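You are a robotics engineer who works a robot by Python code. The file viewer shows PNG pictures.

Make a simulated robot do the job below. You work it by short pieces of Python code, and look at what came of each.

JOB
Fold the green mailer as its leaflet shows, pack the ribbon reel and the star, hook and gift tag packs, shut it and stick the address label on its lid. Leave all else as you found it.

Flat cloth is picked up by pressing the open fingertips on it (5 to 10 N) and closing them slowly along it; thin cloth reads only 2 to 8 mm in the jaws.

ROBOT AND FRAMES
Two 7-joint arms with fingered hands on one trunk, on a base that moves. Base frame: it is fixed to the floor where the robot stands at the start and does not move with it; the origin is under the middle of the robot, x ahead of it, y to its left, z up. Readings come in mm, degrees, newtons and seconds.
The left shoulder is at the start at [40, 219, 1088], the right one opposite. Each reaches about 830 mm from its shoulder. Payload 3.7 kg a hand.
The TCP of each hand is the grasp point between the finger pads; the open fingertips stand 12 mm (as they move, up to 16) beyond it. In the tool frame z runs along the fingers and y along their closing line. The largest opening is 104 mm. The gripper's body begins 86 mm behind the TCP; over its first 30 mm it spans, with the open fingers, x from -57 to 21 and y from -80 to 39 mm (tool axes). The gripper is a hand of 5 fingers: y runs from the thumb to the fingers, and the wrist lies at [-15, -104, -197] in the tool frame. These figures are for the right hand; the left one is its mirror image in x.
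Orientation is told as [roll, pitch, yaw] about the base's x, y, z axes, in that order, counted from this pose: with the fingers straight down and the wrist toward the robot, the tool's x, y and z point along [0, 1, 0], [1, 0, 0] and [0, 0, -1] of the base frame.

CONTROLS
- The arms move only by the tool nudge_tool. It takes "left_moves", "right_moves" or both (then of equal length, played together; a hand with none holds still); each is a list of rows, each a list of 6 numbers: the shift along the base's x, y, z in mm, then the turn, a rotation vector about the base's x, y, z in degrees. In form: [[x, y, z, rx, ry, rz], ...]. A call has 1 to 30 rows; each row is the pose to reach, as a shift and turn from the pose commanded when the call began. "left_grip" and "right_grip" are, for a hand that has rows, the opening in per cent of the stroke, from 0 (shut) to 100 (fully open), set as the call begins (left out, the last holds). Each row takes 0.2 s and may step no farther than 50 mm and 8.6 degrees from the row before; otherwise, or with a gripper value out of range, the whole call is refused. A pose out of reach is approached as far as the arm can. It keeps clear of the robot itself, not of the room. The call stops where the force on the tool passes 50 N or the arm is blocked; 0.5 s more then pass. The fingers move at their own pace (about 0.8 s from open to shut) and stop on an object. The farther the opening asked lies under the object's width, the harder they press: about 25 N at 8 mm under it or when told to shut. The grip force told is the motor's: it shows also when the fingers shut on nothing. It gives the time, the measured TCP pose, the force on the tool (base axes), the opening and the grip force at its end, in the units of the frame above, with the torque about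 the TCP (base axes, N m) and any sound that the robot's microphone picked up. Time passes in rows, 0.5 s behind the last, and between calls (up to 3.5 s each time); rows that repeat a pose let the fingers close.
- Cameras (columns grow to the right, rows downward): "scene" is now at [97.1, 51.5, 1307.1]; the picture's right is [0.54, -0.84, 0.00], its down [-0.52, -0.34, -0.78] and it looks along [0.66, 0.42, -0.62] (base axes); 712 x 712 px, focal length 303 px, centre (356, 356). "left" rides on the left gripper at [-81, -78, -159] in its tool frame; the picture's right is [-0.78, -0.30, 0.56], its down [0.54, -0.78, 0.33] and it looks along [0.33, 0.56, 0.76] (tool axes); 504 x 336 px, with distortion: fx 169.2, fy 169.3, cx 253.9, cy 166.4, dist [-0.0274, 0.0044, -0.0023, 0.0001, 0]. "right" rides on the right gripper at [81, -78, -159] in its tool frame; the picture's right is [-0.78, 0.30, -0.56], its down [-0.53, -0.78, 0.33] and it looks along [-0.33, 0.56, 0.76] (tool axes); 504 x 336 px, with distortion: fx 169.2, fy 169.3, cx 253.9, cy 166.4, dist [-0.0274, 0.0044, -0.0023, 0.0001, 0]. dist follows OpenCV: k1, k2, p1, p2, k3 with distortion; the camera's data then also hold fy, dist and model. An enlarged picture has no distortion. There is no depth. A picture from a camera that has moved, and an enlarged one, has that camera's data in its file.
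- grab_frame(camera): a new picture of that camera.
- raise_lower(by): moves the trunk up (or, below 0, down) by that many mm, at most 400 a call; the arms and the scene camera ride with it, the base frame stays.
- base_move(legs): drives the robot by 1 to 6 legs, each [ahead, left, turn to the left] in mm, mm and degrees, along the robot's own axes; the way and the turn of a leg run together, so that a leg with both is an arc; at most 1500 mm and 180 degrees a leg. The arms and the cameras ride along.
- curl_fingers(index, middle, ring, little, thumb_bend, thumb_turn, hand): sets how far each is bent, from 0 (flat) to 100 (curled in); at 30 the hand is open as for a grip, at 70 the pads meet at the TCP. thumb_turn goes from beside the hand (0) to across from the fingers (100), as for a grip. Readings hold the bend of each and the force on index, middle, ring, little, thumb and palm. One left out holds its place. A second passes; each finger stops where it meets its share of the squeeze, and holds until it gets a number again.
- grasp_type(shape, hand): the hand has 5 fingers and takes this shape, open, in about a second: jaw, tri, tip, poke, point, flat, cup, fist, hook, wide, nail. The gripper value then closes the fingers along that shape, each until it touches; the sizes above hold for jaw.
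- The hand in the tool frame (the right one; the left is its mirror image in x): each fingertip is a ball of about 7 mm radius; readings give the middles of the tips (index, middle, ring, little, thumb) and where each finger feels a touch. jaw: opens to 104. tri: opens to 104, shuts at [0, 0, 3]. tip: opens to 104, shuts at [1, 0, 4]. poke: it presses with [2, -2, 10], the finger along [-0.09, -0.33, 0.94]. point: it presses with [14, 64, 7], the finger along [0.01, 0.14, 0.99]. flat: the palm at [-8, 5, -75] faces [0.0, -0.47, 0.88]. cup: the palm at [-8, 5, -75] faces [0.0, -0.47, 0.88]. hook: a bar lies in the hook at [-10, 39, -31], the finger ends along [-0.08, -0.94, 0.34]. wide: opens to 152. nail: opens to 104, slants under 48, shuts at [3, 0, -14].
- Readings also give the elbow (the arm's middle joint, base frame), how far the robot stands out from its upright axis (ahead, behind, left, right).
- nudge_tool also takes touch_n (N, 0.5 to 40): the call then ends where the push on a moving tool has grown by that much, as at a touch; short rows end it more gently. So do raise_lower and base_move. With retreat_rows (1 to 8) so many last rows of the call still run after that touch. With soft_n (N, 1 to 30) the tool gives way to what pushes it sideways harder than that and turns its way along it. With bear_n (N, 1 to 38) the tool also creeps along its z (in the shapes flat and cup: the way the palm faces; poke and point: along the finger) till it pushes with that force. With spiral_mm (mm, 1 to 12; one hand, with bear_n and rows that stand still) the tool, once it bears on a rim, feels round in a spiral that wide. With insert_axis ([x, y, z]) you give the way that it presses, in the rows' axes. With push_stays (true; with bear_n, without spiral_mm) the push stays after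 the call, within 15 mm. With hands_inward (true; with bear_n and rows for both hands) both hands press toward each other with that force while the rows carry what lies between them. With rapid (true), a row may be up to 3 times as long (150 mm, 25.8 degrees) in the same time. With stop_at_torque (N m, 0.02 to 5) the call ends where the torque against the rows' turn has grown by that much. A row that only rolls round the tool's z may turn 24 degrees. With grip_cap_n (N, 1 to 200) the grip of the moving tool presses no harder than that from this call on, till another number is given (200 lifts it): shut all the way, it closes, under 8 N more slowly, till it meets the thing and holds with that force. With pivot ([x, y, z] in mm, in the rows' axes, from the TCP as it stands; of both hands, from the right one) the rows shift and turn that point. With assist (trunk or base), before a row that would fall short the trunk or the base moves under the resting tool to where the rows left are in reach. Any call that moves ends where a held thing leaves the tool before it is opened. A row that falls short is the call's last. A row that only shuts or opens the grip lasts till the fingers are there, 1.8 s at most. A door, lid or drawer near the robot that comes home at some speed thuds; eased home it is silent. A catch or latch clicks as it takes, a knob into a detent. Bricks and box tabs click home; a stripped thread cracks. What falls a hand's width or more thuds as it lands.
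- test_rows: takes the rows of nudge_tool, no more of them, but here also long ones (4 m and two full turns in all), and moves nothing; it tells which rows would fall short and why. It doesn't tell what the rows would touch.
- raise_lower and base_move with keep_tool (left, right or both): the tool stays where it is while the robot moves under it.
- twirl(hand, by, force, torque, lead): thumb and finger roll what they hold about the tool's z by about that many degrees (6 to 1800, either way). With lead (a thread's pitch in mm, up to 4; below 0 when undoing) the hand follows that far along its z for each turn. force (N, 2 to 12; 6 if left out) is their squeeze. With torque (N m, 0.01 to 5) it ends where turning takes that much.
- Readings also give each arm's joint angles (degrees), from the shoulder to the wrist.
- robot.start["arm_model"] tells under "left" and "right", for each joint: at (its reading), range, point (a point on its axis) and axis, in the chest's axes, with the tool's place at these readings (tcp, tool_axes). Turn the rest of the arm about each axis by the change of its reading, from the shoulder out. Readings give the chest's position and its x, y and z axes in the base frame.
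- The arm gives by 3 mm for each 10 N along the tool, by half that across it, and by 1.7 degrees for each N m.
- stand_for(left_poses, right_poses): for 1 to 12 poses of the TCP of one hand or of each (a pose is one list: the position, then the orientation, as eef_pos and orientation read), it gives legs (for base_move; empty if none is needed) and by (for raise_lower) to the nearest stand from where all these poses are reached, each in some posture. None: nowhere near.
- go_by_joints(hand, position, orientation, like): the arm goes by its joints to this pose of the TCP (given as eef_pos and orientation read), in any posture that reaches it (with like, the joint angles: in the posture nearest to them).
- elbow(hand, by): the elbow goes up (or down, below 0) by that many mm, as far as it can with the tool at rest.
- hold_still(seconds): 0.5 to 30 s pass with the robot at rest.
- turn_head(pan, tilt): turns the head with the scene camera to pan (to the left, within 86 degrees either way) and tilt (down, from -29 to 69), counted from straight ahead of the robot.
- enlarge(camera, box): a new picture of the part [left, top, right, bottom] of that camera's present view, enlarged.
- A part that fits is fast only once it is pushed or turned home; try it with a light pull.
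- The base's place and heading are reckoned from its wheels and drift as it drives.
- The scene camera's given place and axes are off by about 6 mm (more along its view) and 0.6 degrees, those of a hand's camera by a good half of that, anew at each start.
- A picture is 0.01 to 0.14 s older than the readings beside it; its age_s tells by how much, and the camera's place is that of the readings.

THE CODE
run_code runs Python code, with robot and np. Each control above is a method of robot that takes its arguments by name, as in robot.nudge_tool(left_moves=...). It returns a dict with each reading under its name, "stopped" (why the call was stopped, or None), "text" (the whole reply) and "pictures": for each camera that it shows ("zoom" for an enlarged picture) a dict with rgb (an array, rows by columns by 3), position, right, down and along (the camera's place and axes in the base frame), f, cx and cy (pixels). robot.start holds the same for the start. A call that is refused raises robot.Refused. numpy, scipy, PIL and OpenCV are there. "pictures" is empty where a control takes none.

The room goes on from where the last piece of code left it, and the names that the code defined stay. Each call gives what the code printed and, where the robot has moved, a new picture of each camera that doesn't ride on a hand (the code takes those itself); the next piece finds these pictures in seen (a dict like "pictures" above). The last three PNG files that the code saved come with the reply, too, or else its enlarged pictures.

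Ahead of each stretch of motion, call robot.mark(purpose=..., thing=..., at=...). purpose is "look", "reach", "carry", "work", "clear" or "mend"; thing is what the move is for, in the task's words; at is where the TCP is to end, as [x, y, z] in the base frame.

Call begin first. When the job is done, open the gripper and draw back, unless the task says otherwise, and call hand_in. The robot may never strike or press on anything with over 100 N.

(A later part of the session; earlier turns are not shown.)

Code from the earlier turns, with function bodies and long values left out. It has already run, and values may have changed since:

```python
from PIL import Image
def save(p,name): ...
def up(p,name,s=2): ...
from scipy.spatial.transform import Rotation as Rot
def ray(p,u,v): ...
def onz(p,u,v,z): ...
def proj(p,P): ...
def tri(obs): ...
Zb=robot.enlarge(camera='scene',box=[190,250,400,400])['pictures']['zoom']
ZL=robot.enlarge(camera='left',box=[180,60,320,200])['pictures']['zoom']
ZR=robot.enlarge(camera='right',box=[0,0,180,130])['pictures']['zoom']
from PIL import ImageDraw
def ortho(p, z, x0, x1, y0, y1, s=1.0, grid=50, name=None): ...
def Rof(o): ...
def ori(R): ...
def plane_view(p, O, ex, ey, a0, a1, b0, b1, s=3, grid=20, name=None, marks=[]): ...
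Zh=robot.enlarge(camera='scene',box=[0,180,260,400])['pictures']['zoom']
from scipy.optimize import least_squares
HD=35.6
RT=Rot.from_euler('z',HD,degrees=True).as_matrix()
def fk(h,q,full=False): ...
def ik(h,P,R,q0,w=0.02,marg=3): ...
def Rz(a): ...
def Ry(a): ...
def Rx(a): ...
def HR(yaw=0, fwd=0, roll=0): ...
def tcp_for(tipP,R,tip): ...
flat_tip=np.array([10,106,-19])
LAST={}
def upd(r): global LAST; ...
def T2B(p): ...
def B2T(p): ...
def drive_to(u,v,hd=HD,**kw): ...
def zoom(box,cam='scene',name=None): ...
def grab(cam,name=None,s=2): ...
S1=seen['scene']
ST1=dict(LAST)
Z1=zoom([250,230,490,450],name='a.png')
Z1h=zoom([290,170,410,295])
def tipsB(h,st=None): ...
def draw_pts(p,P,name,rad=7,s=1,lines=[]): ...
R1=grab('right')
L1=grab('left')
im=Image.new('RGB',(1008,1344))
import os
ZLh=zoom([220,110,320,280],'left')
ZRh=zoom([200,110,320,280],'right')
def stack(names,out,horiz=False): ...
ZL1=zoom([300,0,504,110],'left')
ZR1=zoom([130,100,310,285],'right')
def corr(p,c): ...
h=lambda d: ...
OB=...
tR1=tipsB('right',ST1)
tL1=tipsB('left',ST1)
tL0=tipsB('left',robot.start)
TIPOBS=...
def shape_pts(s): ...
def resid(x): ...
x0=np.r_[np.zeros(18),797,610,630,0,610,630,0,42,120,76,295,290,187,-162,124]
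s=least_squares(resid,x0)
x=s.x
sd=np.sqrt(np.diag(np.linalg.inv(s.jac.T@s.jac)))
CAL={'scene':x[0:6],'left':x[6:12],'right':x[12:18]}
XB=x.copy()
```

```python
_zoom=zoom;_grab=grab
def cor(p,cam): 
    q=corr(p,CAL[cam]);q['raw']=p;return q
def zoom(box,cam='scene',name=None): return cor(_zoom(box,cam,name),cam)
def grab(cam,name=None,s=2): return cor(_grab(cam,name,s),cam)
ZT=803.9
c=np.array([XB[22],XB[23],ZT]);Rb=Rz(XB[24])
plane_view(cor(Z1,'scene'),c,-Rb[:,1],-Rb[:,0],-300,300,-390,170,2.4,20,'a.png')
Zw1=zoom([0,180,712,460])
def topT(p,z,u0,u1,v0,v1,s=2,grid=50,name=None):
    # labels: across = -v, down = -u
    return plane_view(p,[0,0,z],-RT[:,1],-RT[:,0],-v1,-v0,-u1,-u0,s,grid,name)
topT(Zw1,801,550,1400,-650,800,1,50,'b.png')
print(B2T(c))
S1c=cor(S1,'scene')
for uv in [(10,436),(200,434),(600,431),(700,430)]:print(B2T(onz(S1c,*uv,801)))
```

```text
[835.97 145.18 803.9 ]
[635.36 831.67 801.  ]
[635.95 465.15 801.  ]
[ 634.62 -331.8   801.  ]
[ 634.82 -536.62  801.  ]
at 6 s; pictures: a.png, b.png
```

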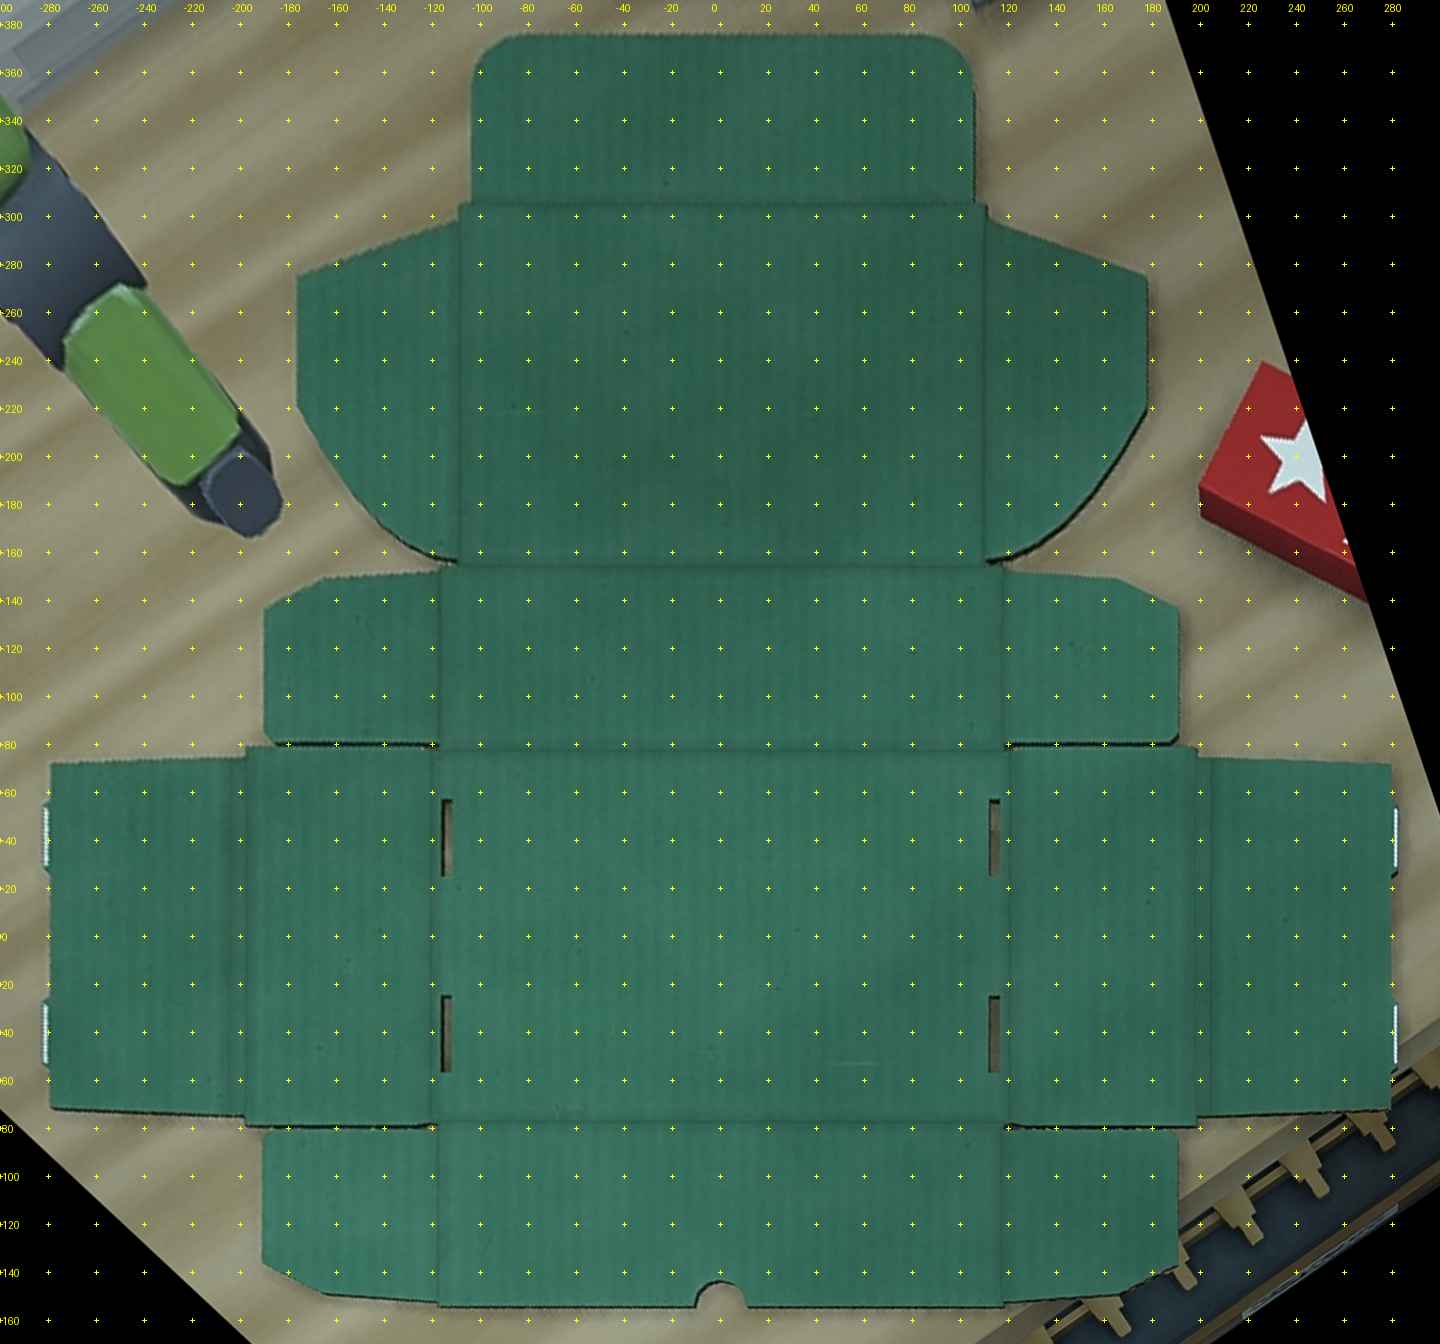

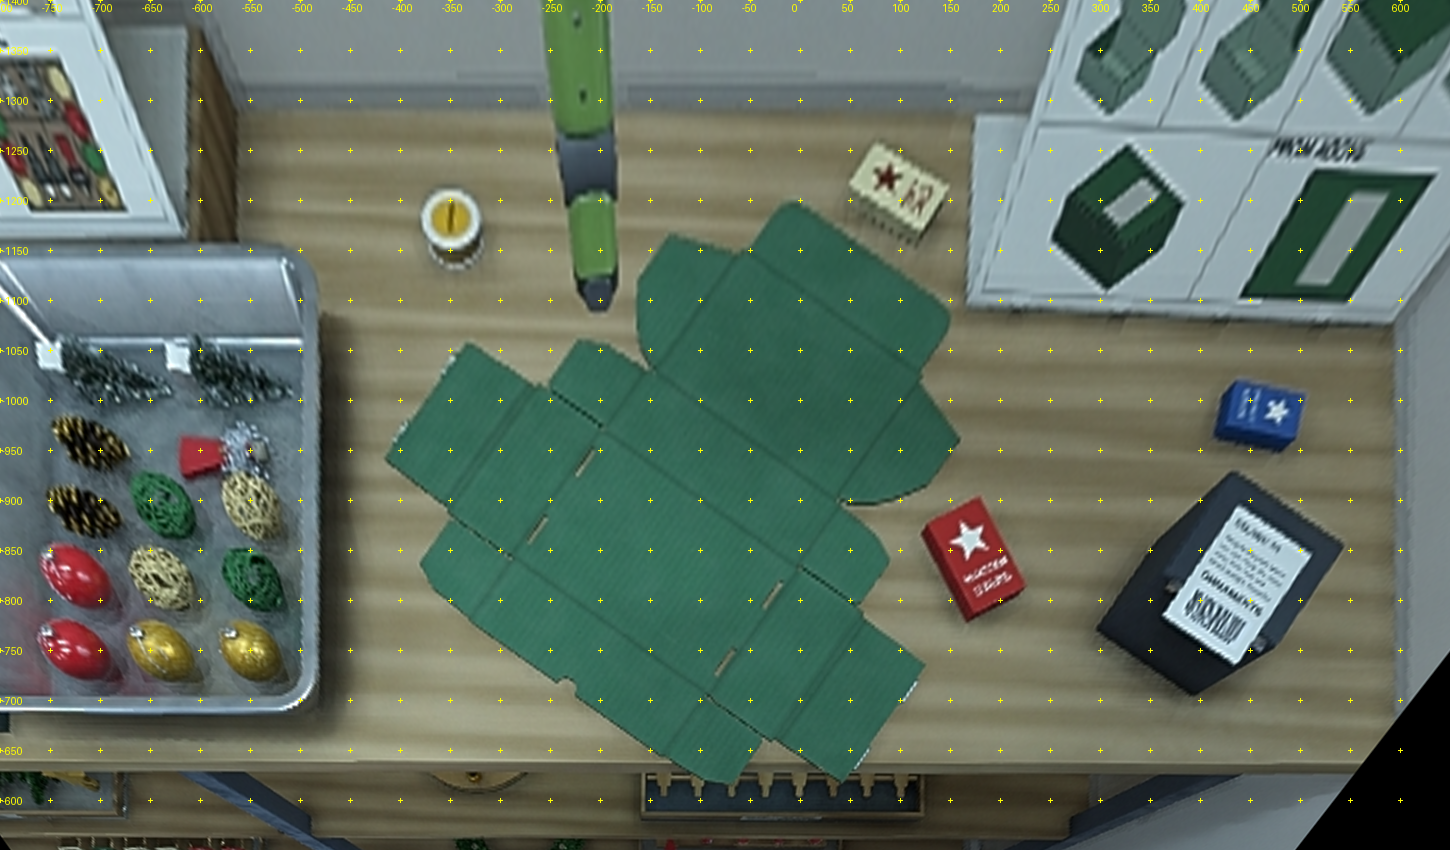

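```python
from scipy.spatial.transform import Slerp
from scipy.interpolate import PchipInterpolator
np.set_printoptions(precision=1)
def pose(h):
    return B2T(LAST[h+'_eef_pos']),RT.T@Rof(LAST[h+'_orientation'])
def tips(h): return tipsB(h)@RT
def force(h): return B2T(LAST[h+'_ft_force'])
def cmdpose(h):
    # measured pose plus what the arm gives under load
    P,R=pose(h);F=R.T@force(h)
    if np.linalg.norm(F)<2: return P,R
    return P-R@(F*[.15,.15,.3]),R
def ang(A,B): return np.degrees(np.linalg.norm(Rot.from_matrix(A@B.T).as_rotvec()))
def interp(keys,step=40,rstep=7.5,n=None,ease=True,smooth=True):
    # keys: list of (P,R), the first is the start; gives the poses after it
    d=[max(np.linalg.norm(np.array(b[0],float)-a[0])/step,ang(a[1],b[1])/rstep,1e-3) for a,b in zip(keys[:-1],keys[1:])]
    s=np.r_[0,np.cumsum(d)]
    Ps=np.array([k[0] for k in keys],float)
    fP=PchipInterpolator(s,Ps) if smooth else (lambda t:np.stack([np.interp(t,s,Ps[:,i]) for i in range(3)],-1))
    fR=Slerp(s,Rot.from_matrix([k[1] for k in keys]))
    if n is None: n=int(np.ceil(s[-1]*(1.25 if ease else 1)))
    n=max(n,1);t=np.arange(1,n+1)/n
    if ease and n>3:
        a=0.18;v=1/(1-a)
        t=np.where(t<a,v*t*t/(2*a),np.where(t>1-a,1-v*(1-t)**2/(2*a),v*(t-a/2)))
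    t=np.clip(t*s[-1],0,s[-1])
    return list(zip(fP(t),fR(t).as_matrix()))
def rows(h,poses,ref=None):
    P0,R0=ref or cmdpose(h)
    return [[float(x) for x in np.r_[RT@(np.array(P)-P0),RT@np.degrees(Rot.from_matrix(R@R0.T).as_rotvec())]] for P,R in poses]
def show(hs=('left','right')):
    for h in hs:
        P,R=pose(h)
        print(h,'P',P,'ori',ori(R),'F',force(h),'Tq',np.round(B2T(LAST[h+'_ft_torque']),2).tolist(),'w',LAST[h+'_gripper_width'],'ff',LAST[h+'_finger forces'],'q',np.round(LAST[h+'_joint angles']),'elb',B2T(LAST[h+'_elbow']))
def pack(left,right,refs={}):
    kw={};n=max(len(left or []),len(right or []))
    for h,ps in (('left',left),('right',right)):
        if ps: kw[h+'_moves']=rows(h,list(ps)+[ps[-1]]*(n-len(ps)),refs.get(h))
    return kw
def test(left=None,right=None):
    r=robot.test_rows(**pack(left,right));print('TEST:',r['text'][:600]);return r
def move(left=None,right=None,refs={},quiet=False,**kw):
    r=upd(robot.nudge_tool(**pack(left,right,refs),**kw))
    extra=[l for l in r['text'].split('\n') if not any(l.startswith(k) for k in ('t:','left_','right_','trunk travel','robot x','stands out','chest ','head pan'))]
    if r['stopped'] or extra: print('STOP:',r['stopped'],'|',extra)
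    if not quiet: show([h for h,p in (('left',left),('right',right)) if p])
    return r
def mark(purpose,thing,P): robot.mark(purpose=purpose,thing=thing,at=[float(x) for x in T2B(P)])
BOXC=np.array([836,145.2,803.9]);BOXY=XB[24]-HD
def bx(a,b,z=0): return BOXC+Rz(BOXY)@np.array([a,b,z],float)
show()
Lp=interp([pose('left'),(bx(-40,60,110),HR(BOXY*0.8)),(bx(-5,10,22),HR(BOXY))])
print(len(Lp));test(left=Lp)
Rp=interp([pose('right'),([760,-60,1060],HR(30,25)),([800,-170,930],HR(60,15))])
print(len(Rp));test(right=Rp)
print(robot.test_rows.__doc__)
```

```text
left P [ 574.5  607.9 1080.1] ori [-0.1  0.1 -0.7] F [-0.1 -0.4 -0.7] Tq [0.01, -0.01, 0.03] w 103.8 ff [0.1, 0.0, 0.0, 0.0, 0.0, 0.1] q [-29.  68.  72. 127.  85. -99.  16.] elb [ 269.7  689.1 1075.4]
right P [ 692.9  179.5 1167.6] ori [-0.1  0.2 -0.7] F [-0.2 -0.3 -0.5] Tq [0.02, -0.02, 0.01] w 103.5 ff [0.0, 0.0, 0.0, 0.0, 0.1, 0.0] q [ 114.   15.  -78.  104. -100.  102.  -94.] elb [ 584.  -121.8 1297.4]
19
TEST: left hand would fall short: row 13, 14, 15, 16, 17, 18, 19 (row 13: joint 1, 2 at its end (1 is at the shoulder); short by 23.0 mm and 1.0 degrees; another posture of the arm reaches the last pose; with assist the robot looks for a place from which the rows are in reach)
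left fingertips at the last pose, as now bent (base frame): [[648.0, 608.0, 825.0], [648.0, 625.0, 824.0], [649.0, 642.0, 828.0], [646.0, 657.0, 847.0], [530.0, 613.0, 826.0]]
14
TEST: right hand would fall short: row 10, 11, 12, 13, 14 (row 10: joint 7 at its end (1 is at the shoulder); short by 38.0 mm and 7.0 degrees; another posture of the arm reaches the last pose; with assist the robot looks for a place from which the rows are in reach)
right fingertips at the last pose, as now bent (base frame): [[737.0, 382.0, 943.0], [753.0, 385.0, 942.0], [770.0, 386.0, 946.0], [786.0, 381.0, 964.0], [754.0, 270.0, 913.0]]
None
at 6 s; pictures: scene
```

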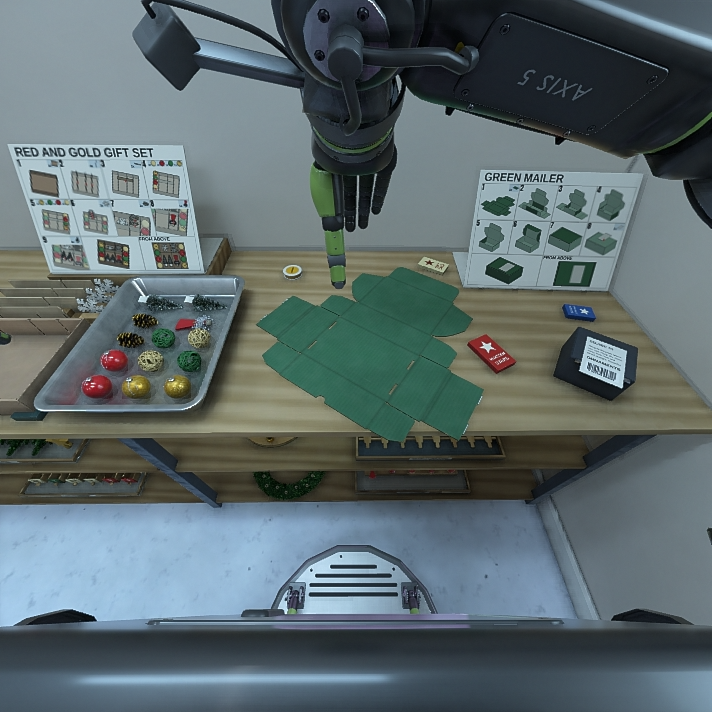

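```python
def chest(): 
    return B2T(LAST['chest position']),RT.T@np.array(LAST['chest axes']).T
def ikT(h,P,R,q0,**k):
    C,A=chest();return ik(h,A.T@(np.array(P,float)-C),A.T@R,np.array(q0,float),**k)
def elb(h,q):
    C,A=chest();return A@fk(h,q,True)[2][3]+C
def fkT(h,q):
    C,A=chest();p,R=fk(h,q);return A@p+C,A@R
for j2 in (20,35,50):
  for n,P,R in [('pre',bx(-5,10,60),HR(BOXY)),('end',[667,145,815],HR(0))]:
    def f(q):
        p,r=fkT('left',q);return np.r_[p-P,200*Rot.from_matrix(r@R.T).as_rotvec(),q[1]-j2]
    s=least_squares(f,[20,40,-50,100,40,-80,-10.]);print(j2,n,s.x,round(s.cost,2),elb('left',s.x))
for j2 in (30,45,60):
  for n,P,R in [('park',tcp_for([860,-120,890],HR(55,15),flat_tip),HR(55,15)),('w0',tcp_for([912,-10,815],HR(55,15),flat_tip),HR(55,15)),('w1',tcp_for([690,-10,945],HR(90,15),flat_tip),HR(90,15))]:
    def f(q):
        p,r=fkT('right',q);return np.r_[p-P,200*Rot.from_matrix(r@R.T).as_rotvec(),q[1]-j2]
    s=least_squares(f,[40,40,-50,70,100,-60,-70.]);print(j2,n,s.x,round(s.cost,2),elb('right',s.x))
```

```text
20 pre [ 68.5  20.  -77.3  81.1  52.5 -58.2  28.7] 0.0 [ 595.4  471.1 1060. ]
20 end [ 58.7  16.9 -90.  112.7  21.8 -95.6  92.7] 5.11 [ 574.4  454.4 1007.1]
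35 pre [ 76.6  21.7 -90.   82.2  57.9 -50.6  35. ] 93.85 [ 604.3  479.7 1097.7]
35 end [ 58.7  18.  -90.  113.5  21.8 -94.5  92.7] 155.55 [ 573.2  460.3 1007.8]
50 pre [ 76.4  22.6 -90.   83.2  57.5 -50.   35.4] 398.87 [ 602.6  484.3 1097.1]
50 end [ 58.7  19.1 -90.  114.2  21.7 -93.3  92.7] 514.44 [ 571.8  466.3 1008.5]
30 park [ 35.2  30.   10.8  62.3  68.1 -89.7 -72.1] 0.0 [ 475.1 -217.8  956.1]
30 w0 [ 41.2  30.  -25.8  51.4  87.3 -61.6 -71.4] 0.0 [ 499.1 -207.4  969.5]
30 w1 [  29.2   30.     4.9   86.6   84.4 -112.6  -70.6] 0.0 [ 452.8 -215.8  938.4]
45 park [ 36.1  45.  -16.4  62.3  93.7 -73.7 -69.5] 0.0 [ 451.1 -276.   994.6]
45 w0 [ 64.3  42.2 -90.   52.  145.7 -39.7 -85. ] 4.22 [ 525.  -255.1 1059.9]
45 w1 [ 30.6  45.  -13.2  86.6 100.4 -96.4 -71.3] 0.0 [ 433.5 -276.6  981.7]
60 park [ 59.8  60.  -72.4  62.3 134.2 -53.3 -79.5] 0.0 [ 454.9 -320.9 1084.8]
60 w0 [ 64.1  43.6 -90.   54.7 145.  -37.7 -84.2] 147.46 [ 520.3 -260.9 1061.4]
60 w1 [ 43.7  60.  -43.2  86.6 118.9 -79.2 -77.4] 0.0 [ 428.8 -323.3 1054.6]
at 6 s; pictures: none, as the robot has not moved
```

```python
Rpark=HR(55,15);Ppark=tcp_for([865,-120,915],Rpark,flat_tip)
qR,e=ikT('right',Ppark,Rpark,[42,48,-35,64,105,-66,-72]);print(Ppark,qR,e)
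Lpre=(bx(-5,10,70),HR(BOXY));qL,e=ikT('left',*Lpre,[58,14,-62,81,42,-66,18]);print(qL,e)
for h,q1 in (('right',qR),('left',qL)):
    q0=np.array(LAST[h+'_joint angles'])
    for t in np.linspace(0,1,9):
        q=q0+(q1-q0)*t;P,R=fkT(h,q);print(h,round(t,2),P,'cam',P+R@[81 if h=='right' else -81,-78,-159],'elb',elb(h,q))
```

```text
[ 817.3 -205.6  869.2] [ 43.3  52.4 -32.9  63.4 106.  -67.6 -68.1] 0.0006242024076907992
[ 58.8  16.2 -60.2  81.8  44.4 -68.1  20.2] 0.0005863154026546577
right 0.0 [ 692.2  178.2 1168.2] cam [ 615.4  260.2 1327.2] elb [ 585.8 -121.1 1298.2]
right 0.12 [ 634.1  246.5 1173.4] cam [ 654.7  228.5 1366.2] elb [ 595.5 -146.9 1253.4]
right 0.25 [ 631.7  274.4 1273. ] cam [ 734.7  156.9 1389.1] elb [ 596.1 -172.  1208.3]
right 0.38 [ 729.5  220.2 1379.1] cam [ 827.5   54.  1352.8] elb [ 587.9 -196.4 1164.9]
right 0.5 [ 883.5   88.  1388.5] cam [ 885.1  -51.9 1253. ] elb [ 571.5 -219.9 1125.2]
right 0.62 [ 999.   -67.  1269.4] cam [ 879.8 -131.7 1129.7] elb [ 548.1 -242.2 1090.9]
right 0.75 [1011.9 -177.8 1083. ] cam [ 823.1 -178.1 1035.2] elb [ 519.1 -263.2 1063.4]
right 0.88 [ 932.1 -215.2  928.5] cam [ 749.5 -209.8  996.2] elb [ 486.2 -282.7 1043.7]
right 1.0 [ 817.3 -205.6  869.2] cam [ 684.1 -254.6 1002.6] elb [ 451.5 -300.5 1032.3]
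left 0.0 [ 573.8  606.6 1081.7] cam [ 495.1  526.6 1240.8] elb [ 268.7  685.6 1074.8]
left 0.12 [ 604.7  608.8 1033.7] cam [ 531.9  552.3 1205.2] elb [ 280.9  670.8 1032.9]
left 0.25 [644.4 587.4 982.1] cam [ 575.8  555.6 1161.5] elb [306.9 650.9 994.6]
left 0.38 [690.2 539.9 935.3] cam [ 625.5  530.  1118.7] elb [344.7 626.1 964.5]
left 0.5 [736.1 469.4 900.5] cam [ 674.4  474.9 1085.1] elb [391.3 596.9 946.1]
left 0.62 [775.2 384.1 880. ] cam [ 713.6  395.7 1064.4] elb [442.7 563.9 942. ]
left 0.75 [803.2 295.8 871.5] cam [ 735.3  303.4 1053.9] elb [494.1 528.2 952.9]
left 0.88 [821.6 216.6 870.4] cam [ 737.6  211.9 1046. ] elb [541.1 490.9 978.2]
left 1.0 [837.7 156.2 873.9] cam [ 727.3  135.1 1032.9] elb [ 579.8  452.9 1015.8]
at 6 s; pictures: none, as the robot has not moved
```

```python
def goj(h,P,R,like=None):
    kw=dict(hand=h,position=[float(x) for x in T2B(P)],orientation=[float(x) for x in ori(RT@R)])
    if like is not None: kw['like']=[float(x) for x in like]
    r=upd(robot.go_by_joints(**kw));print(r['stopped'],r['t']);show([h]);return r
def shape(h,s):
    r=upd(robot.grasp_type(shape=s,hand=h));print(r['stopped'],LAST[h+'_bend'],LAST[h+'_fingertips']);return r
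mark('reach','lid of the mailer blank',Ppark+[0,0,20])
try: goj('right',Ppark+[0,0,20],Rpark,qR)
except robot.Refused as e: print('refused',e)
```

```text
None 12.4
right P [ 817.6 -205.5  890. ] ori [  0.1 -14.9  54.9] F [0.3 0.4 0. ] Tq [0.0, 0.04, 0.01] w 103.7 ff [0.0, 0.0, 0.0, 0.1, 0.0, 0.0] q [ 44.  53. -30.  66. 104. -70. -65.] elb [ 449.4 -303.8 1034.2]
at 12 s; pictures: scene
```

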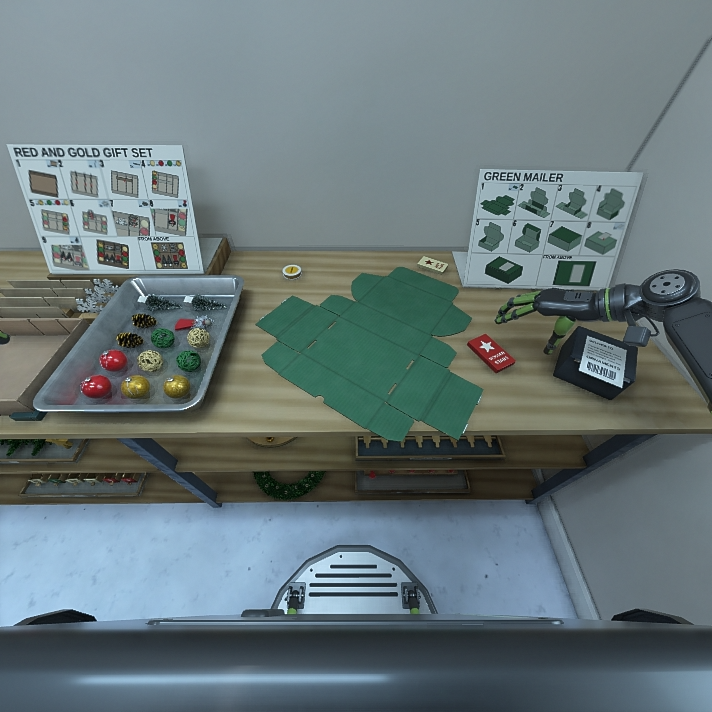

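```python
Zr_jaw=zoom([480,260,640,380]);STr_jaw=dict(LAST)
shape('right','flat')
Lpre=(bx(-5,30,120),HR(BOXY));qL,e=ikT('left',*Lpre,[58,14,-62,81,42,-66,18])
mark('reach','base of the mailer blank',Lpre[0])
goj('left',*Lpre,qL)
Zr=zoom([470,250,640,380]);draw_pts(Zr,tipsB('right'),'a.png')
Zl=zoom([250,200,450,400]);draw_pts(Zl,tipsB('left'),'b.png');ST2=dict(LAST)
```

```text
None [3.0, 4.0, 6.0, 6.0, 34.0, 12.0] [[10.6, 92.5, -20.3], [-10.9, 101.2, -14.8], [-32.2, 92.1, -18.1], [-53.8, 70.6, -30.5], [47.5, 52.4, -45.3]]
None 17.6
left P [850.  172.8 922.5] ori [ -0.2  -0.1 -35.2] F [-0.2  0.5 -0.2] Tq [-0.03, -0.02, 0.02] w 103.7 ff [0.0, 0.0, 0.1, 0.0, 0.0, 0.0] q [ 63.  17. -56.  83.  48. -73.  18.] elb [ 587.1  462.9 1036.8]
at 18 s; pictures: scene, a.png, b.png
```

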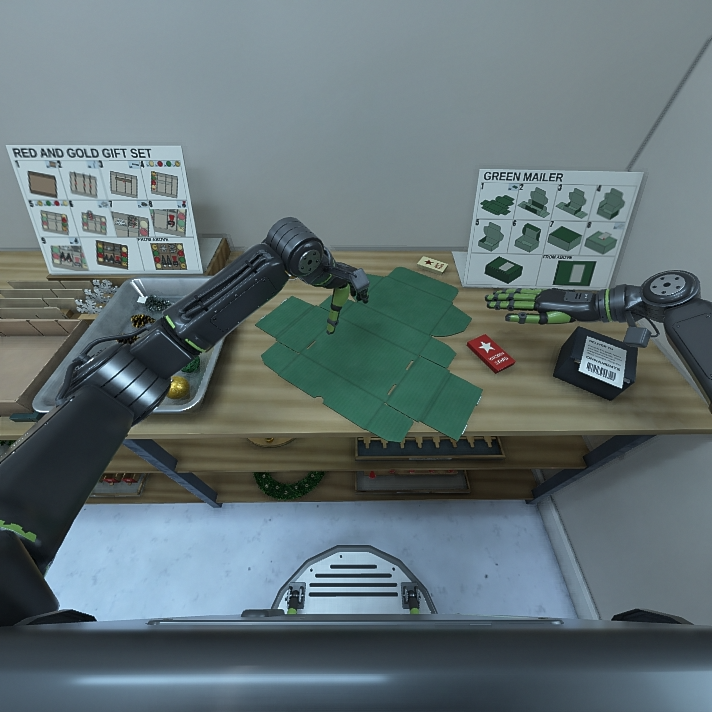

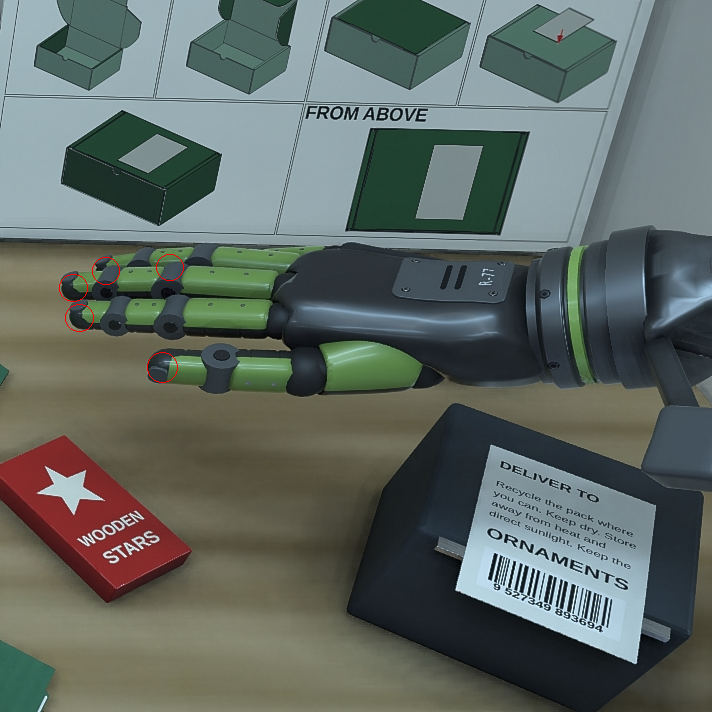

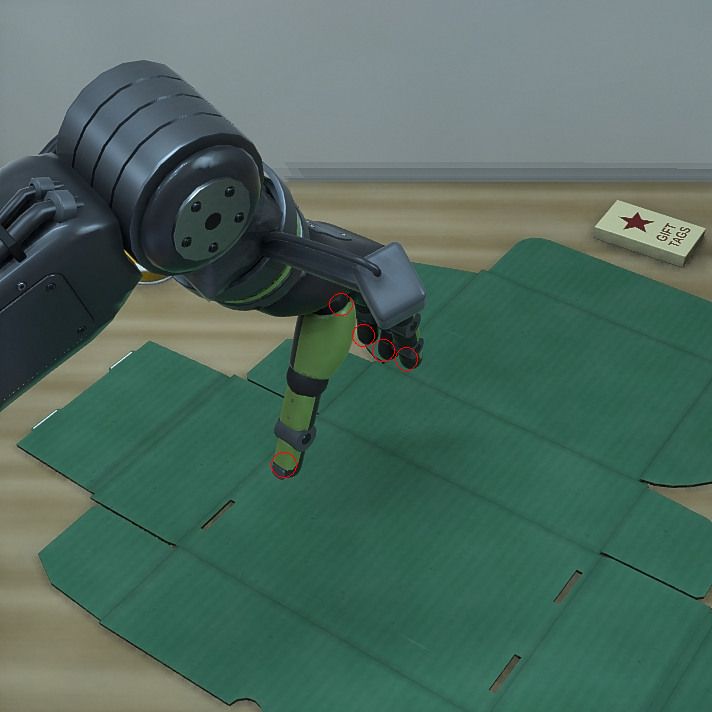

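```python
Rl=HR(BOXY)
mark('reach','base of the mailer blank',bx(-4,5,11))
move(left=interp([pose('left'),(bx(-4,5,22),Rl)],step=35))
move(left=interp([pose('left'),(bx(-4,5,3),Rl)],step=3,ease=False),touch_n=5)
print(tips('left'),LAST['left_fingertips'])
```

```text
STOP: None | ["left joints allow a turn about the tool's z of: [70.0, -100.0]"]
left P [835.9 151.1 828.6] ori [  0.3   0.5 -35.2] F [ 0.7  0.8 -0.1] Tq [-0.01, -0.02, 0.0] w 103.7 ff [0.1, 0.1, 0.0, 0.0, 0.0, 0.1] q [ 54.  15. -60.  79.  40. -64.  19.] elb [569.3 442.2 991.4]
STOP: stopped in row 8 (left hand): the force on the tool changed by as much as was asked; the commanded pose now lies on the row's line, as far along as the tool got | ["left joints allow a turn about the tool's z of: [70.0, -100.0]", "stopped in row 8 (left hand): the force on the tool changed by as much as was asked; the commanded pose now lies on the row's line, as far along as the tool got"]
left P [834.8 151.7 813.4] ori [  0.   -0.7 -35.1] F [0.  0.7 1.7] Tq [-0.06, -0.1, 0.03] w 103.7 ff [0.0, 2.1, 0.0, 0.0, 0.0, 0.0] q [ 52.  15. -60.  79.  39. -61.  19.] elb [560.5 447.9 985. ]
[[879.4 113.4 811.2]
 [889.1 127.7 810.3]
 [899.3 139.8 813.6]
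 [905.8 154.1 833. ]
 [787.1 185.8 810.7]] [[-5.7, 58.4, 2.9], [11.6, 58.2, 3.8], [27.4, 59.6, 0.5], [42.8, 56.9, -18.9], [0.5, -58.7, 2.0]]
at 22 s; pictures: scene
```

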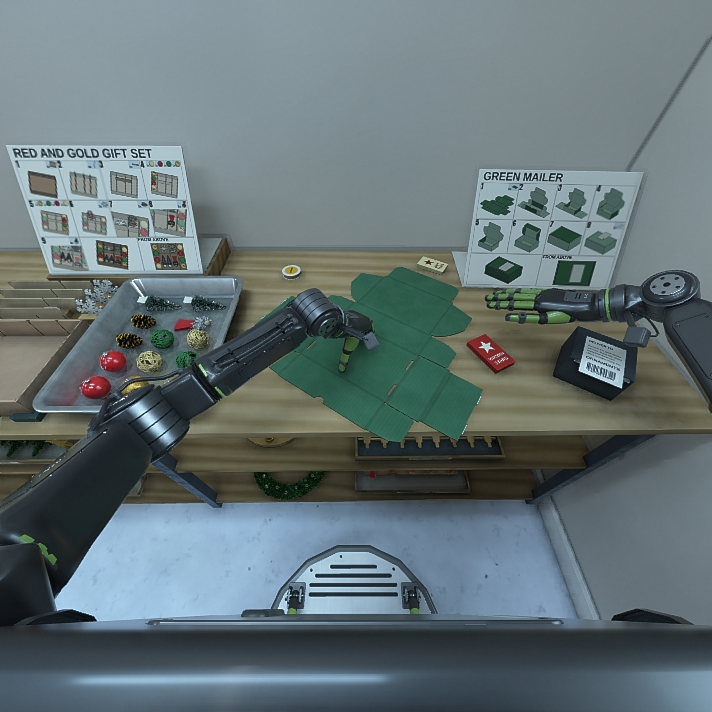

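```python
def show(hs=('left','right')):
    for h in hs:
        P,R=pose(h)
        print(h,'P',P,'ori',ori(R),'F',force(h),'Tq',np.round(B2T(LAST[h+'_ft_torque']),2).tolist(),'w',LAST[h+'_gripper_width'],'ff',LAST[h+'_finger forces'],'q',np.round(LAST[h+'_joint angles']).astype(int).tolist(),'elb',np.round(B2T(LAST[h+'_elbow'])))
def move(left=None,right=None,refs={},quiet=False,**kw):
    r=upd(robot.nudge_tool(**pack(left,right,refs),**kw))
    extra=[l for l in r['text'].split('\n') if not any(l.startswith(k) for k in ('t:','left_','right_','trunk travel','robot x','stands out','chest ','head pan','left joints allow','right joints allow'))]
    if r['stopped'] or extra: print('NOTE:',extra or r['stopped'])
    if not quiet: show([h for h,p in (('left',left),('right',right)) if p])
    return r
P0,R0_=pose('left')
Pend=np.array([672.5-4,135+6,P0[2]]);Rend=HR(0,0)
ps=interp([(P0,HR(BOXY)),(Pend,Rend)],step=16,rstep=4)
ps=[(P0,HR(BOXY))]*4+ps
print(len(ps));test(left=ps)
mark('work','mailer blank: slide it square to the table edge',Pend)
r=move(left=ps,bear_n=9,push_stays=True)
```

```text
18
TEST: every row is in reach
left fingertips at the last pose, as now bent (base frame): [[512.0, 532.0, 809.0], [503.0, 547.0, 808.0], [494.0, 561.0, 812.0], [483.0, 572.0, 831.0], [413.0, 470.0, 811.0]]
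left P [672.3 139.9 812.2] ori [-0.3 -1.5 -0.6] F [ 4.6 -0.3  9.9] Tq [0.13, -0.64, -0.11] w 104.1 ff [0.1, 10.1, 0.1, 0.0, 0.1, 0.0] q [33, 11, -65, 112, 0, -100, 66] elb [489. 428. 908.]
at 26 s; pictures: scene
```

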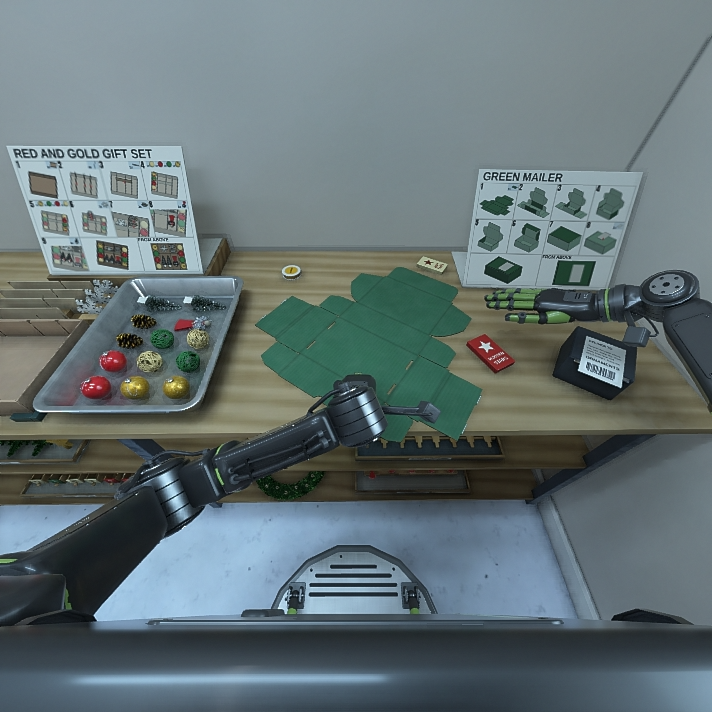

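```python
Z=zoom([250,230,490,450],name='a.png')
plane_view(Z,c,-Rb[:,1],-Rb[:,0],-300,300,-390,170,1.8,20,'b.png')
up(grab('left'),'c.png')
print(tips('left'));print(r['text'])
```

```text
[[730.7 133.6 810.9]
 [730.7 150.9 809.9]
 [732.2 166.7 813.1]
 [729.1 182.2 832.4]
 [613.2 140.7 808.8]]
t: 25.7
left_eef_pos: [465.2, 505.1, 812.2]
left_orientation: [-0.3, -1.5, 35.0]
left_ft_force: [3.9, 2.4, 9.9]
left_still pressing with: 9
left_ft_torque: [0.48, -0.44, -0.11]
left_gripper_width: 104.1
left_gripper_force: 0.1
left_shape: jaw
left_bend: [30.0, 30.0, 30.0, 30.0, 29.0, 97.0]
left_finger forces: [0.1, 10.1, 0.1, 0.0, 0.1, 0.0]
left_fingertips: [[-5.7, 58.4, 2.9], [11.6, 58.2, 3.8], [27.4, 59.6, 0.5], [42.8, 56.9, -18.9], [0.2, -59.2, 1.8]]
left_touch: [-, [11.0, 61.9, 10.5], -, -, -]
left_joint angles: [33.4, 11.4, -65.4, 112.2, 0.1, -99.5, 66.3]
left_elbow: [148.5, 632.8, 907.8]
right_eef_pos: [784.6, 308.0, 888.2]
right_orientation: [0.2, -14.9, 90.5]
right_ft_force: [0.1, 0.8, 0.6]
right_ft_torque: [0.03, 0.0, 0.0]
right_gripper_width: 0.0
right_gripper_force: 0.0
right_shape: flat
right_bend: [0.0, 0.0, 1.0, 5.0, 70.0, 0.0]
right_finger forces: [0.0, 0.0, 0.0, 0.0, 0.0, 0.0]
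right_fingertips: [[12.2, 96.1, -23.4], [-11.1, 105.9, -19.6], [-32.0, 96.7, -23.6], [-53.8, 72.1, -30.4], [40.8, 55.4, -47.0]]
right_joint angles: [43.7, 52.9, -30.4, 65.9, 104.0, -69.6, -64.7]
right_elbow: [545.0, 17.2, 1034.8]
left joints allow a turn about the tool's z of: [240.0, -30.0]
trunk travel left (down, up): [-405.0, 66.0]
robot x, y, heading: [119.4, 292.2, 34.9]
stands out: [645.0, 340.0, 329.0, 559.0]
chest position: [122.3, 287.6, 1168.2]
chest axes: [[0.8203, 0.5719, -0.0015], [-0.5719, 0.8203, 0.002], [0.0024, -0.0008, 1.0]]
head pan, tilt: [0.1, 50.0]
at 26 s; pictures: a.png, b.png, c.png
```

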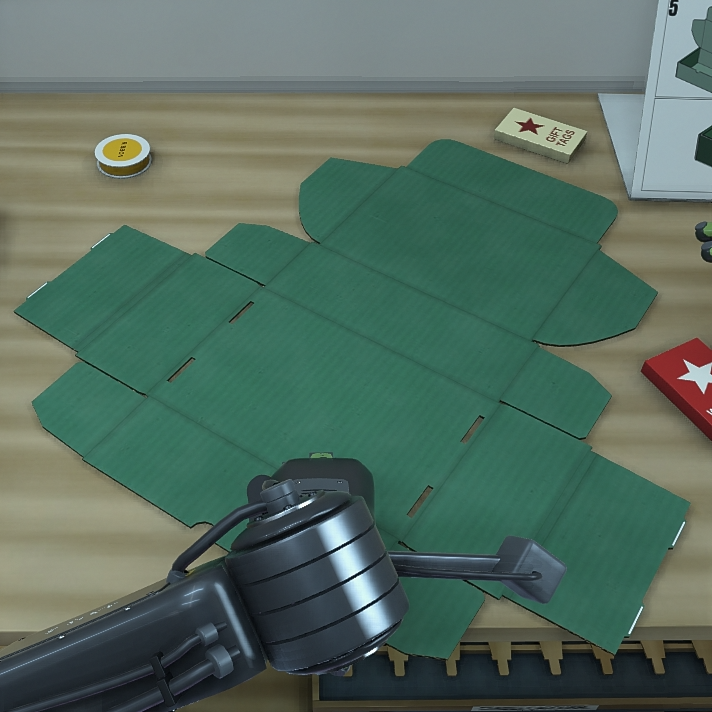

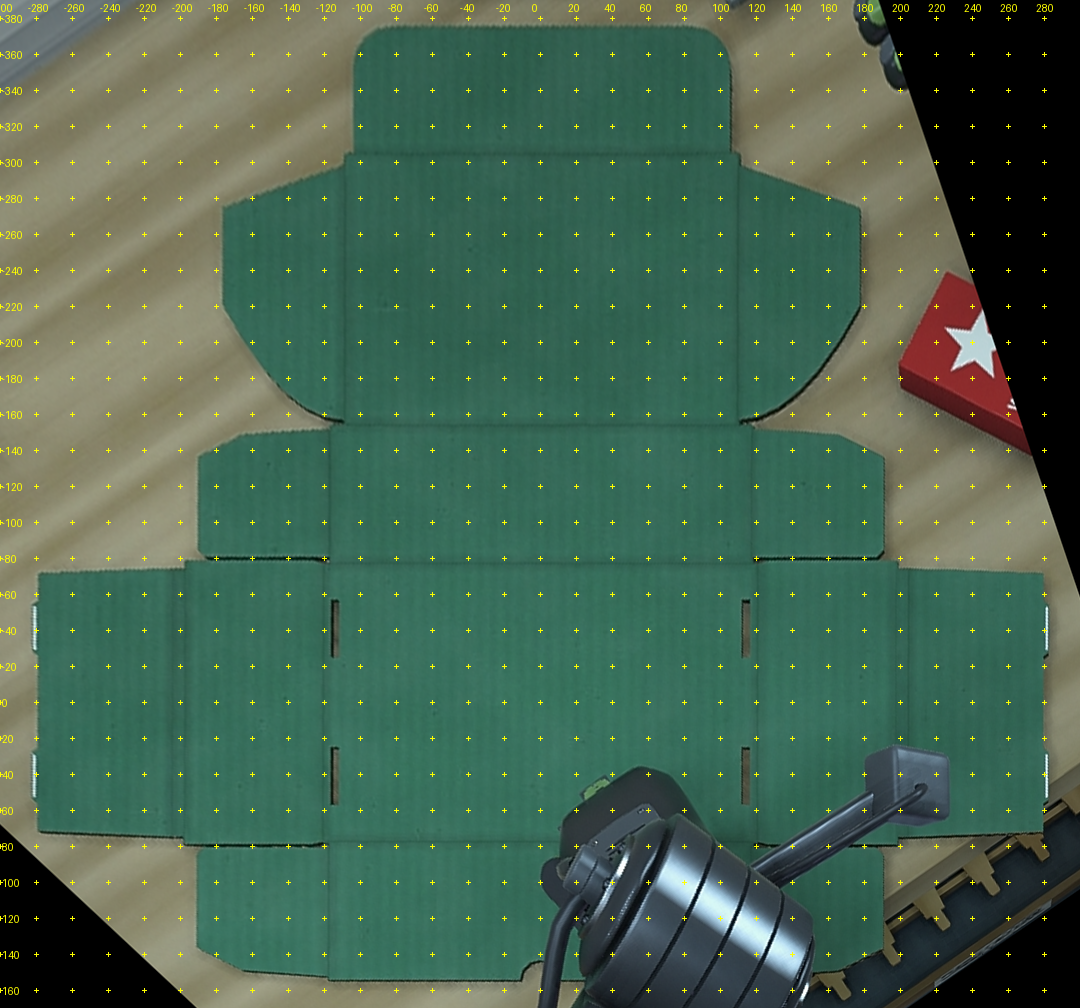

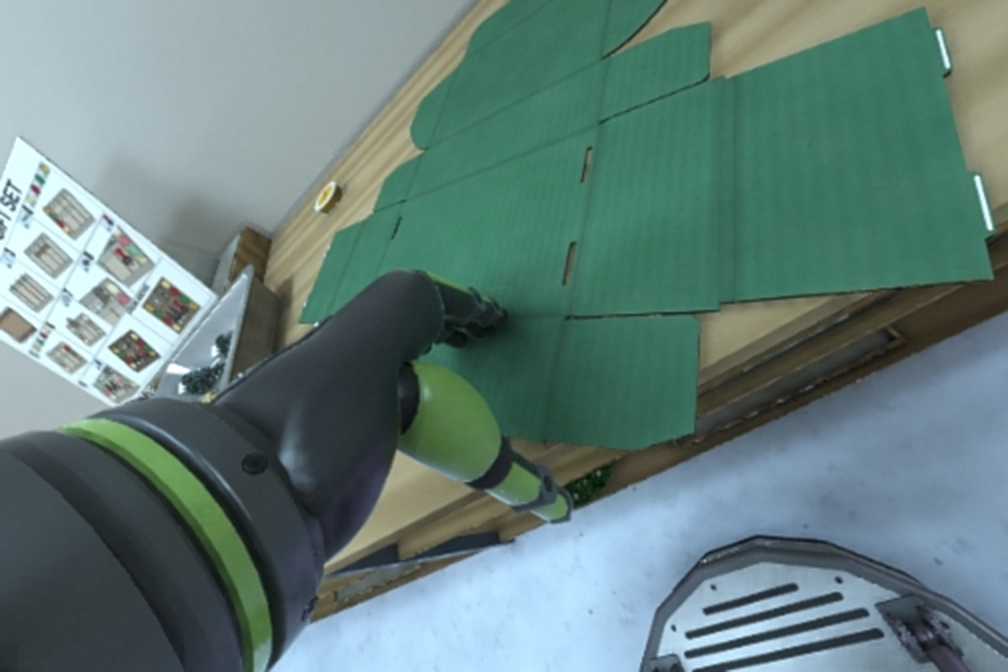

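```python
PIV=bx(60,-262);print(PIV)
mid_flat=np.array([-11.1,105.9,-19.6])
Rp=HR(40,-5)   # fingers 33 deg below level
Rr=interp([pose('right'),(tcp_for(PIV+[10,-10,70],HR(46,3),mid_flat),HR(46,3)),(tcp_for(PIV+[0,0,16],Rp,mid_flat),Rp)],step=25,rstep=4)
P0,R0_=pose('left');Rl=HR(BOXY,-10)
Lr=interp([(P0,R0_),(P0+[25,15,35],HR(-5,-2)),(bx(40,170,55),HR(BOXY+8,-8)),(bx(65,212,45),Rl)],step=35)
n=max(len(Lr),len(Rr));print(len(Lr),len(Rr))
test(left=Lr,right=Rr)
print(Rr[-1][0]+Rp@[-15,-104,-197],Rr[-1][0]+Rp@[81,-78,-159],Rr[-1][0]+np.array(LAST['right_fingertips'])@Rp.T)
```

```text
[ 733.8 -103.4  803.9]
14 12
TEST: left hand would fall short: row 12, 13, 14 (row 12: the arm is stretched; short by 25.0 mm and 4.0 degrees; no clear posture reaches the last pose from here; it does with the base 100.0 mm ahead and 0.0 to the left; with assist the robot looks for a place from which the rows are in reach)
left fingertips at the last pose, as now bent (base frame): [[711.0, 811.0, 831.0], [712.0, 828.0, 830.0], [714.0, 845.0, 834.0], [714.0, 859.0, 853.0], [596.0, 815.0, 857.0]]
right fingertips at the last pose, as now bent (base frame): [[632.0, 340.0, 826.0], [655.0, 344.0, 821.0], [674.0, 330.0, 825.0], [69
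[ 588.  -230.9 1014.9] [ 543.6 -142.8  974.8] [[ 711.6  -91.6  824.5]
 [ 733.8 -103.4  819.9]
 [ 740.5 -125.1  824.7]
 [ 736.2 -157.2  833.6]
 [ 663.8  -94.5  851.6]]
at 26 s; pictures: scene
```

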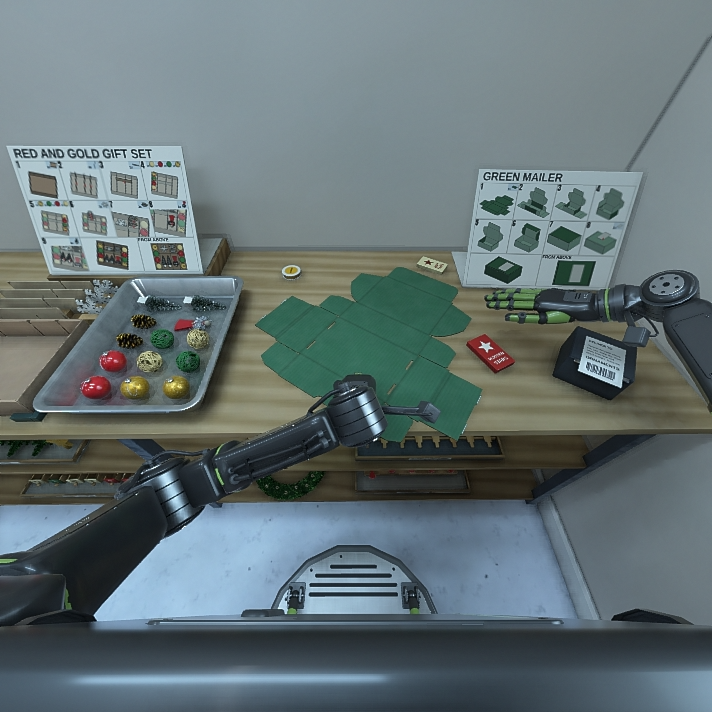

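```python
def pad(a,n): return list(a)+[a[-1]]*(n-len(a))
HK=bx(92,203);print(HK)
Rl=HR(-14,28)
P0,R0_=pose('left')
kl=[(P0,R0_),(P0+[30,10,45],HR(-3,2)),(HK+[-110,-20,105],HR(-11,20)),(HK+[-8,0,75],Rl)]
Lr=interp(kl,step=35);n=len(Lr)
Rr=interp([pose('right'),(tcp_for(PIV+[10,-10,70],HR(46,3),mid_flat),HR(46,3)),(tcp_for(PIV+[0,0,16],Rp,mid_flat),Rp)],n=n)
t=test(left=Lr+[(HK+[0,0,8],Rl)],right=Rr)
if 'every row' in t['text']:
    mark('reach','back edge of the left flap of the blank',HK)
    move(left=Lr,right=Rr)
    shape('left','poke');show(['left'])
    Z=zoom([220,200,400,380]);draw_pts(Z,tipsB('left'),'a.png')
    draw_pts(grab('left'),tipsB('left'),'b.png',s=2)
```

```text
[1028.3  257.9  803.9]
TEST: every row is in reach
left fingertips at the last pose, as now bent (base frame): [[734.0, 821.0, 832.0], [729.0, 838.0, 832.0], [722.0, 853.0, 836.0], [706.0, 863.0, 851.0], [633.0, 787.0, 781.0]]
right fingertips at the last pose, as now bent (base frame): [[632.0, 340.0, 826.0], [655.0, 344.0, 821.0], [674.0, 330.0, 825.0], [690.0, 301.0, 835.0], [594.0, 311.0, 852.0]]
left P [1018.1  257.7  875.9] ori [  0.  -25.9 -13.6] F [ 0.2 -0.8 -1.1] Tq [-0.01, 0.01, 0.01] w 104.1 ff [0.0, 0.1, 0.0, 0.0, 0.1, 0.1] q [58, 14, -51, 54, 22, -32, 29] elb [ 579.  445. 1015.]
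right P [ 644.6 -163.2  809.5] ori [-0.1  5.  39.8] F [-0.5  0.3 -0.2] Tq [0.0, -0.03, 0.02] w 0.0 ff [0.1, 0.0, 0.1, 0.0, 0.0, 0.0] q [12, 76, -32, 114, 75, -46, -12] elb [ 331. -358. 1087.]
None [68.0, 92.0, 92.0, 93.0, 100.0, 95.0] [[-1.0, 6.9, 5.4], [8.5, -3.5, -44.9], [24.8, -7.3, -51.1], [38.7, -9.7, -56.5], [-10.0, 1.7, -39.3]]
left P [1017.9  257.6  875.7] ori [  0.  -25.9 -13.6] F [-0.5  0.3 -0.1] Tq [0.03, 0.0, 0.0] w 0.0 ff [0.0, 0.0, 0.0, 0.1, 0.0, 0.1] q [58, 14, -51, 54, 22, -33, 29] elb [ 579.  445. 1015.]
at 31 s; pictures: scene, a.png, b.png
```

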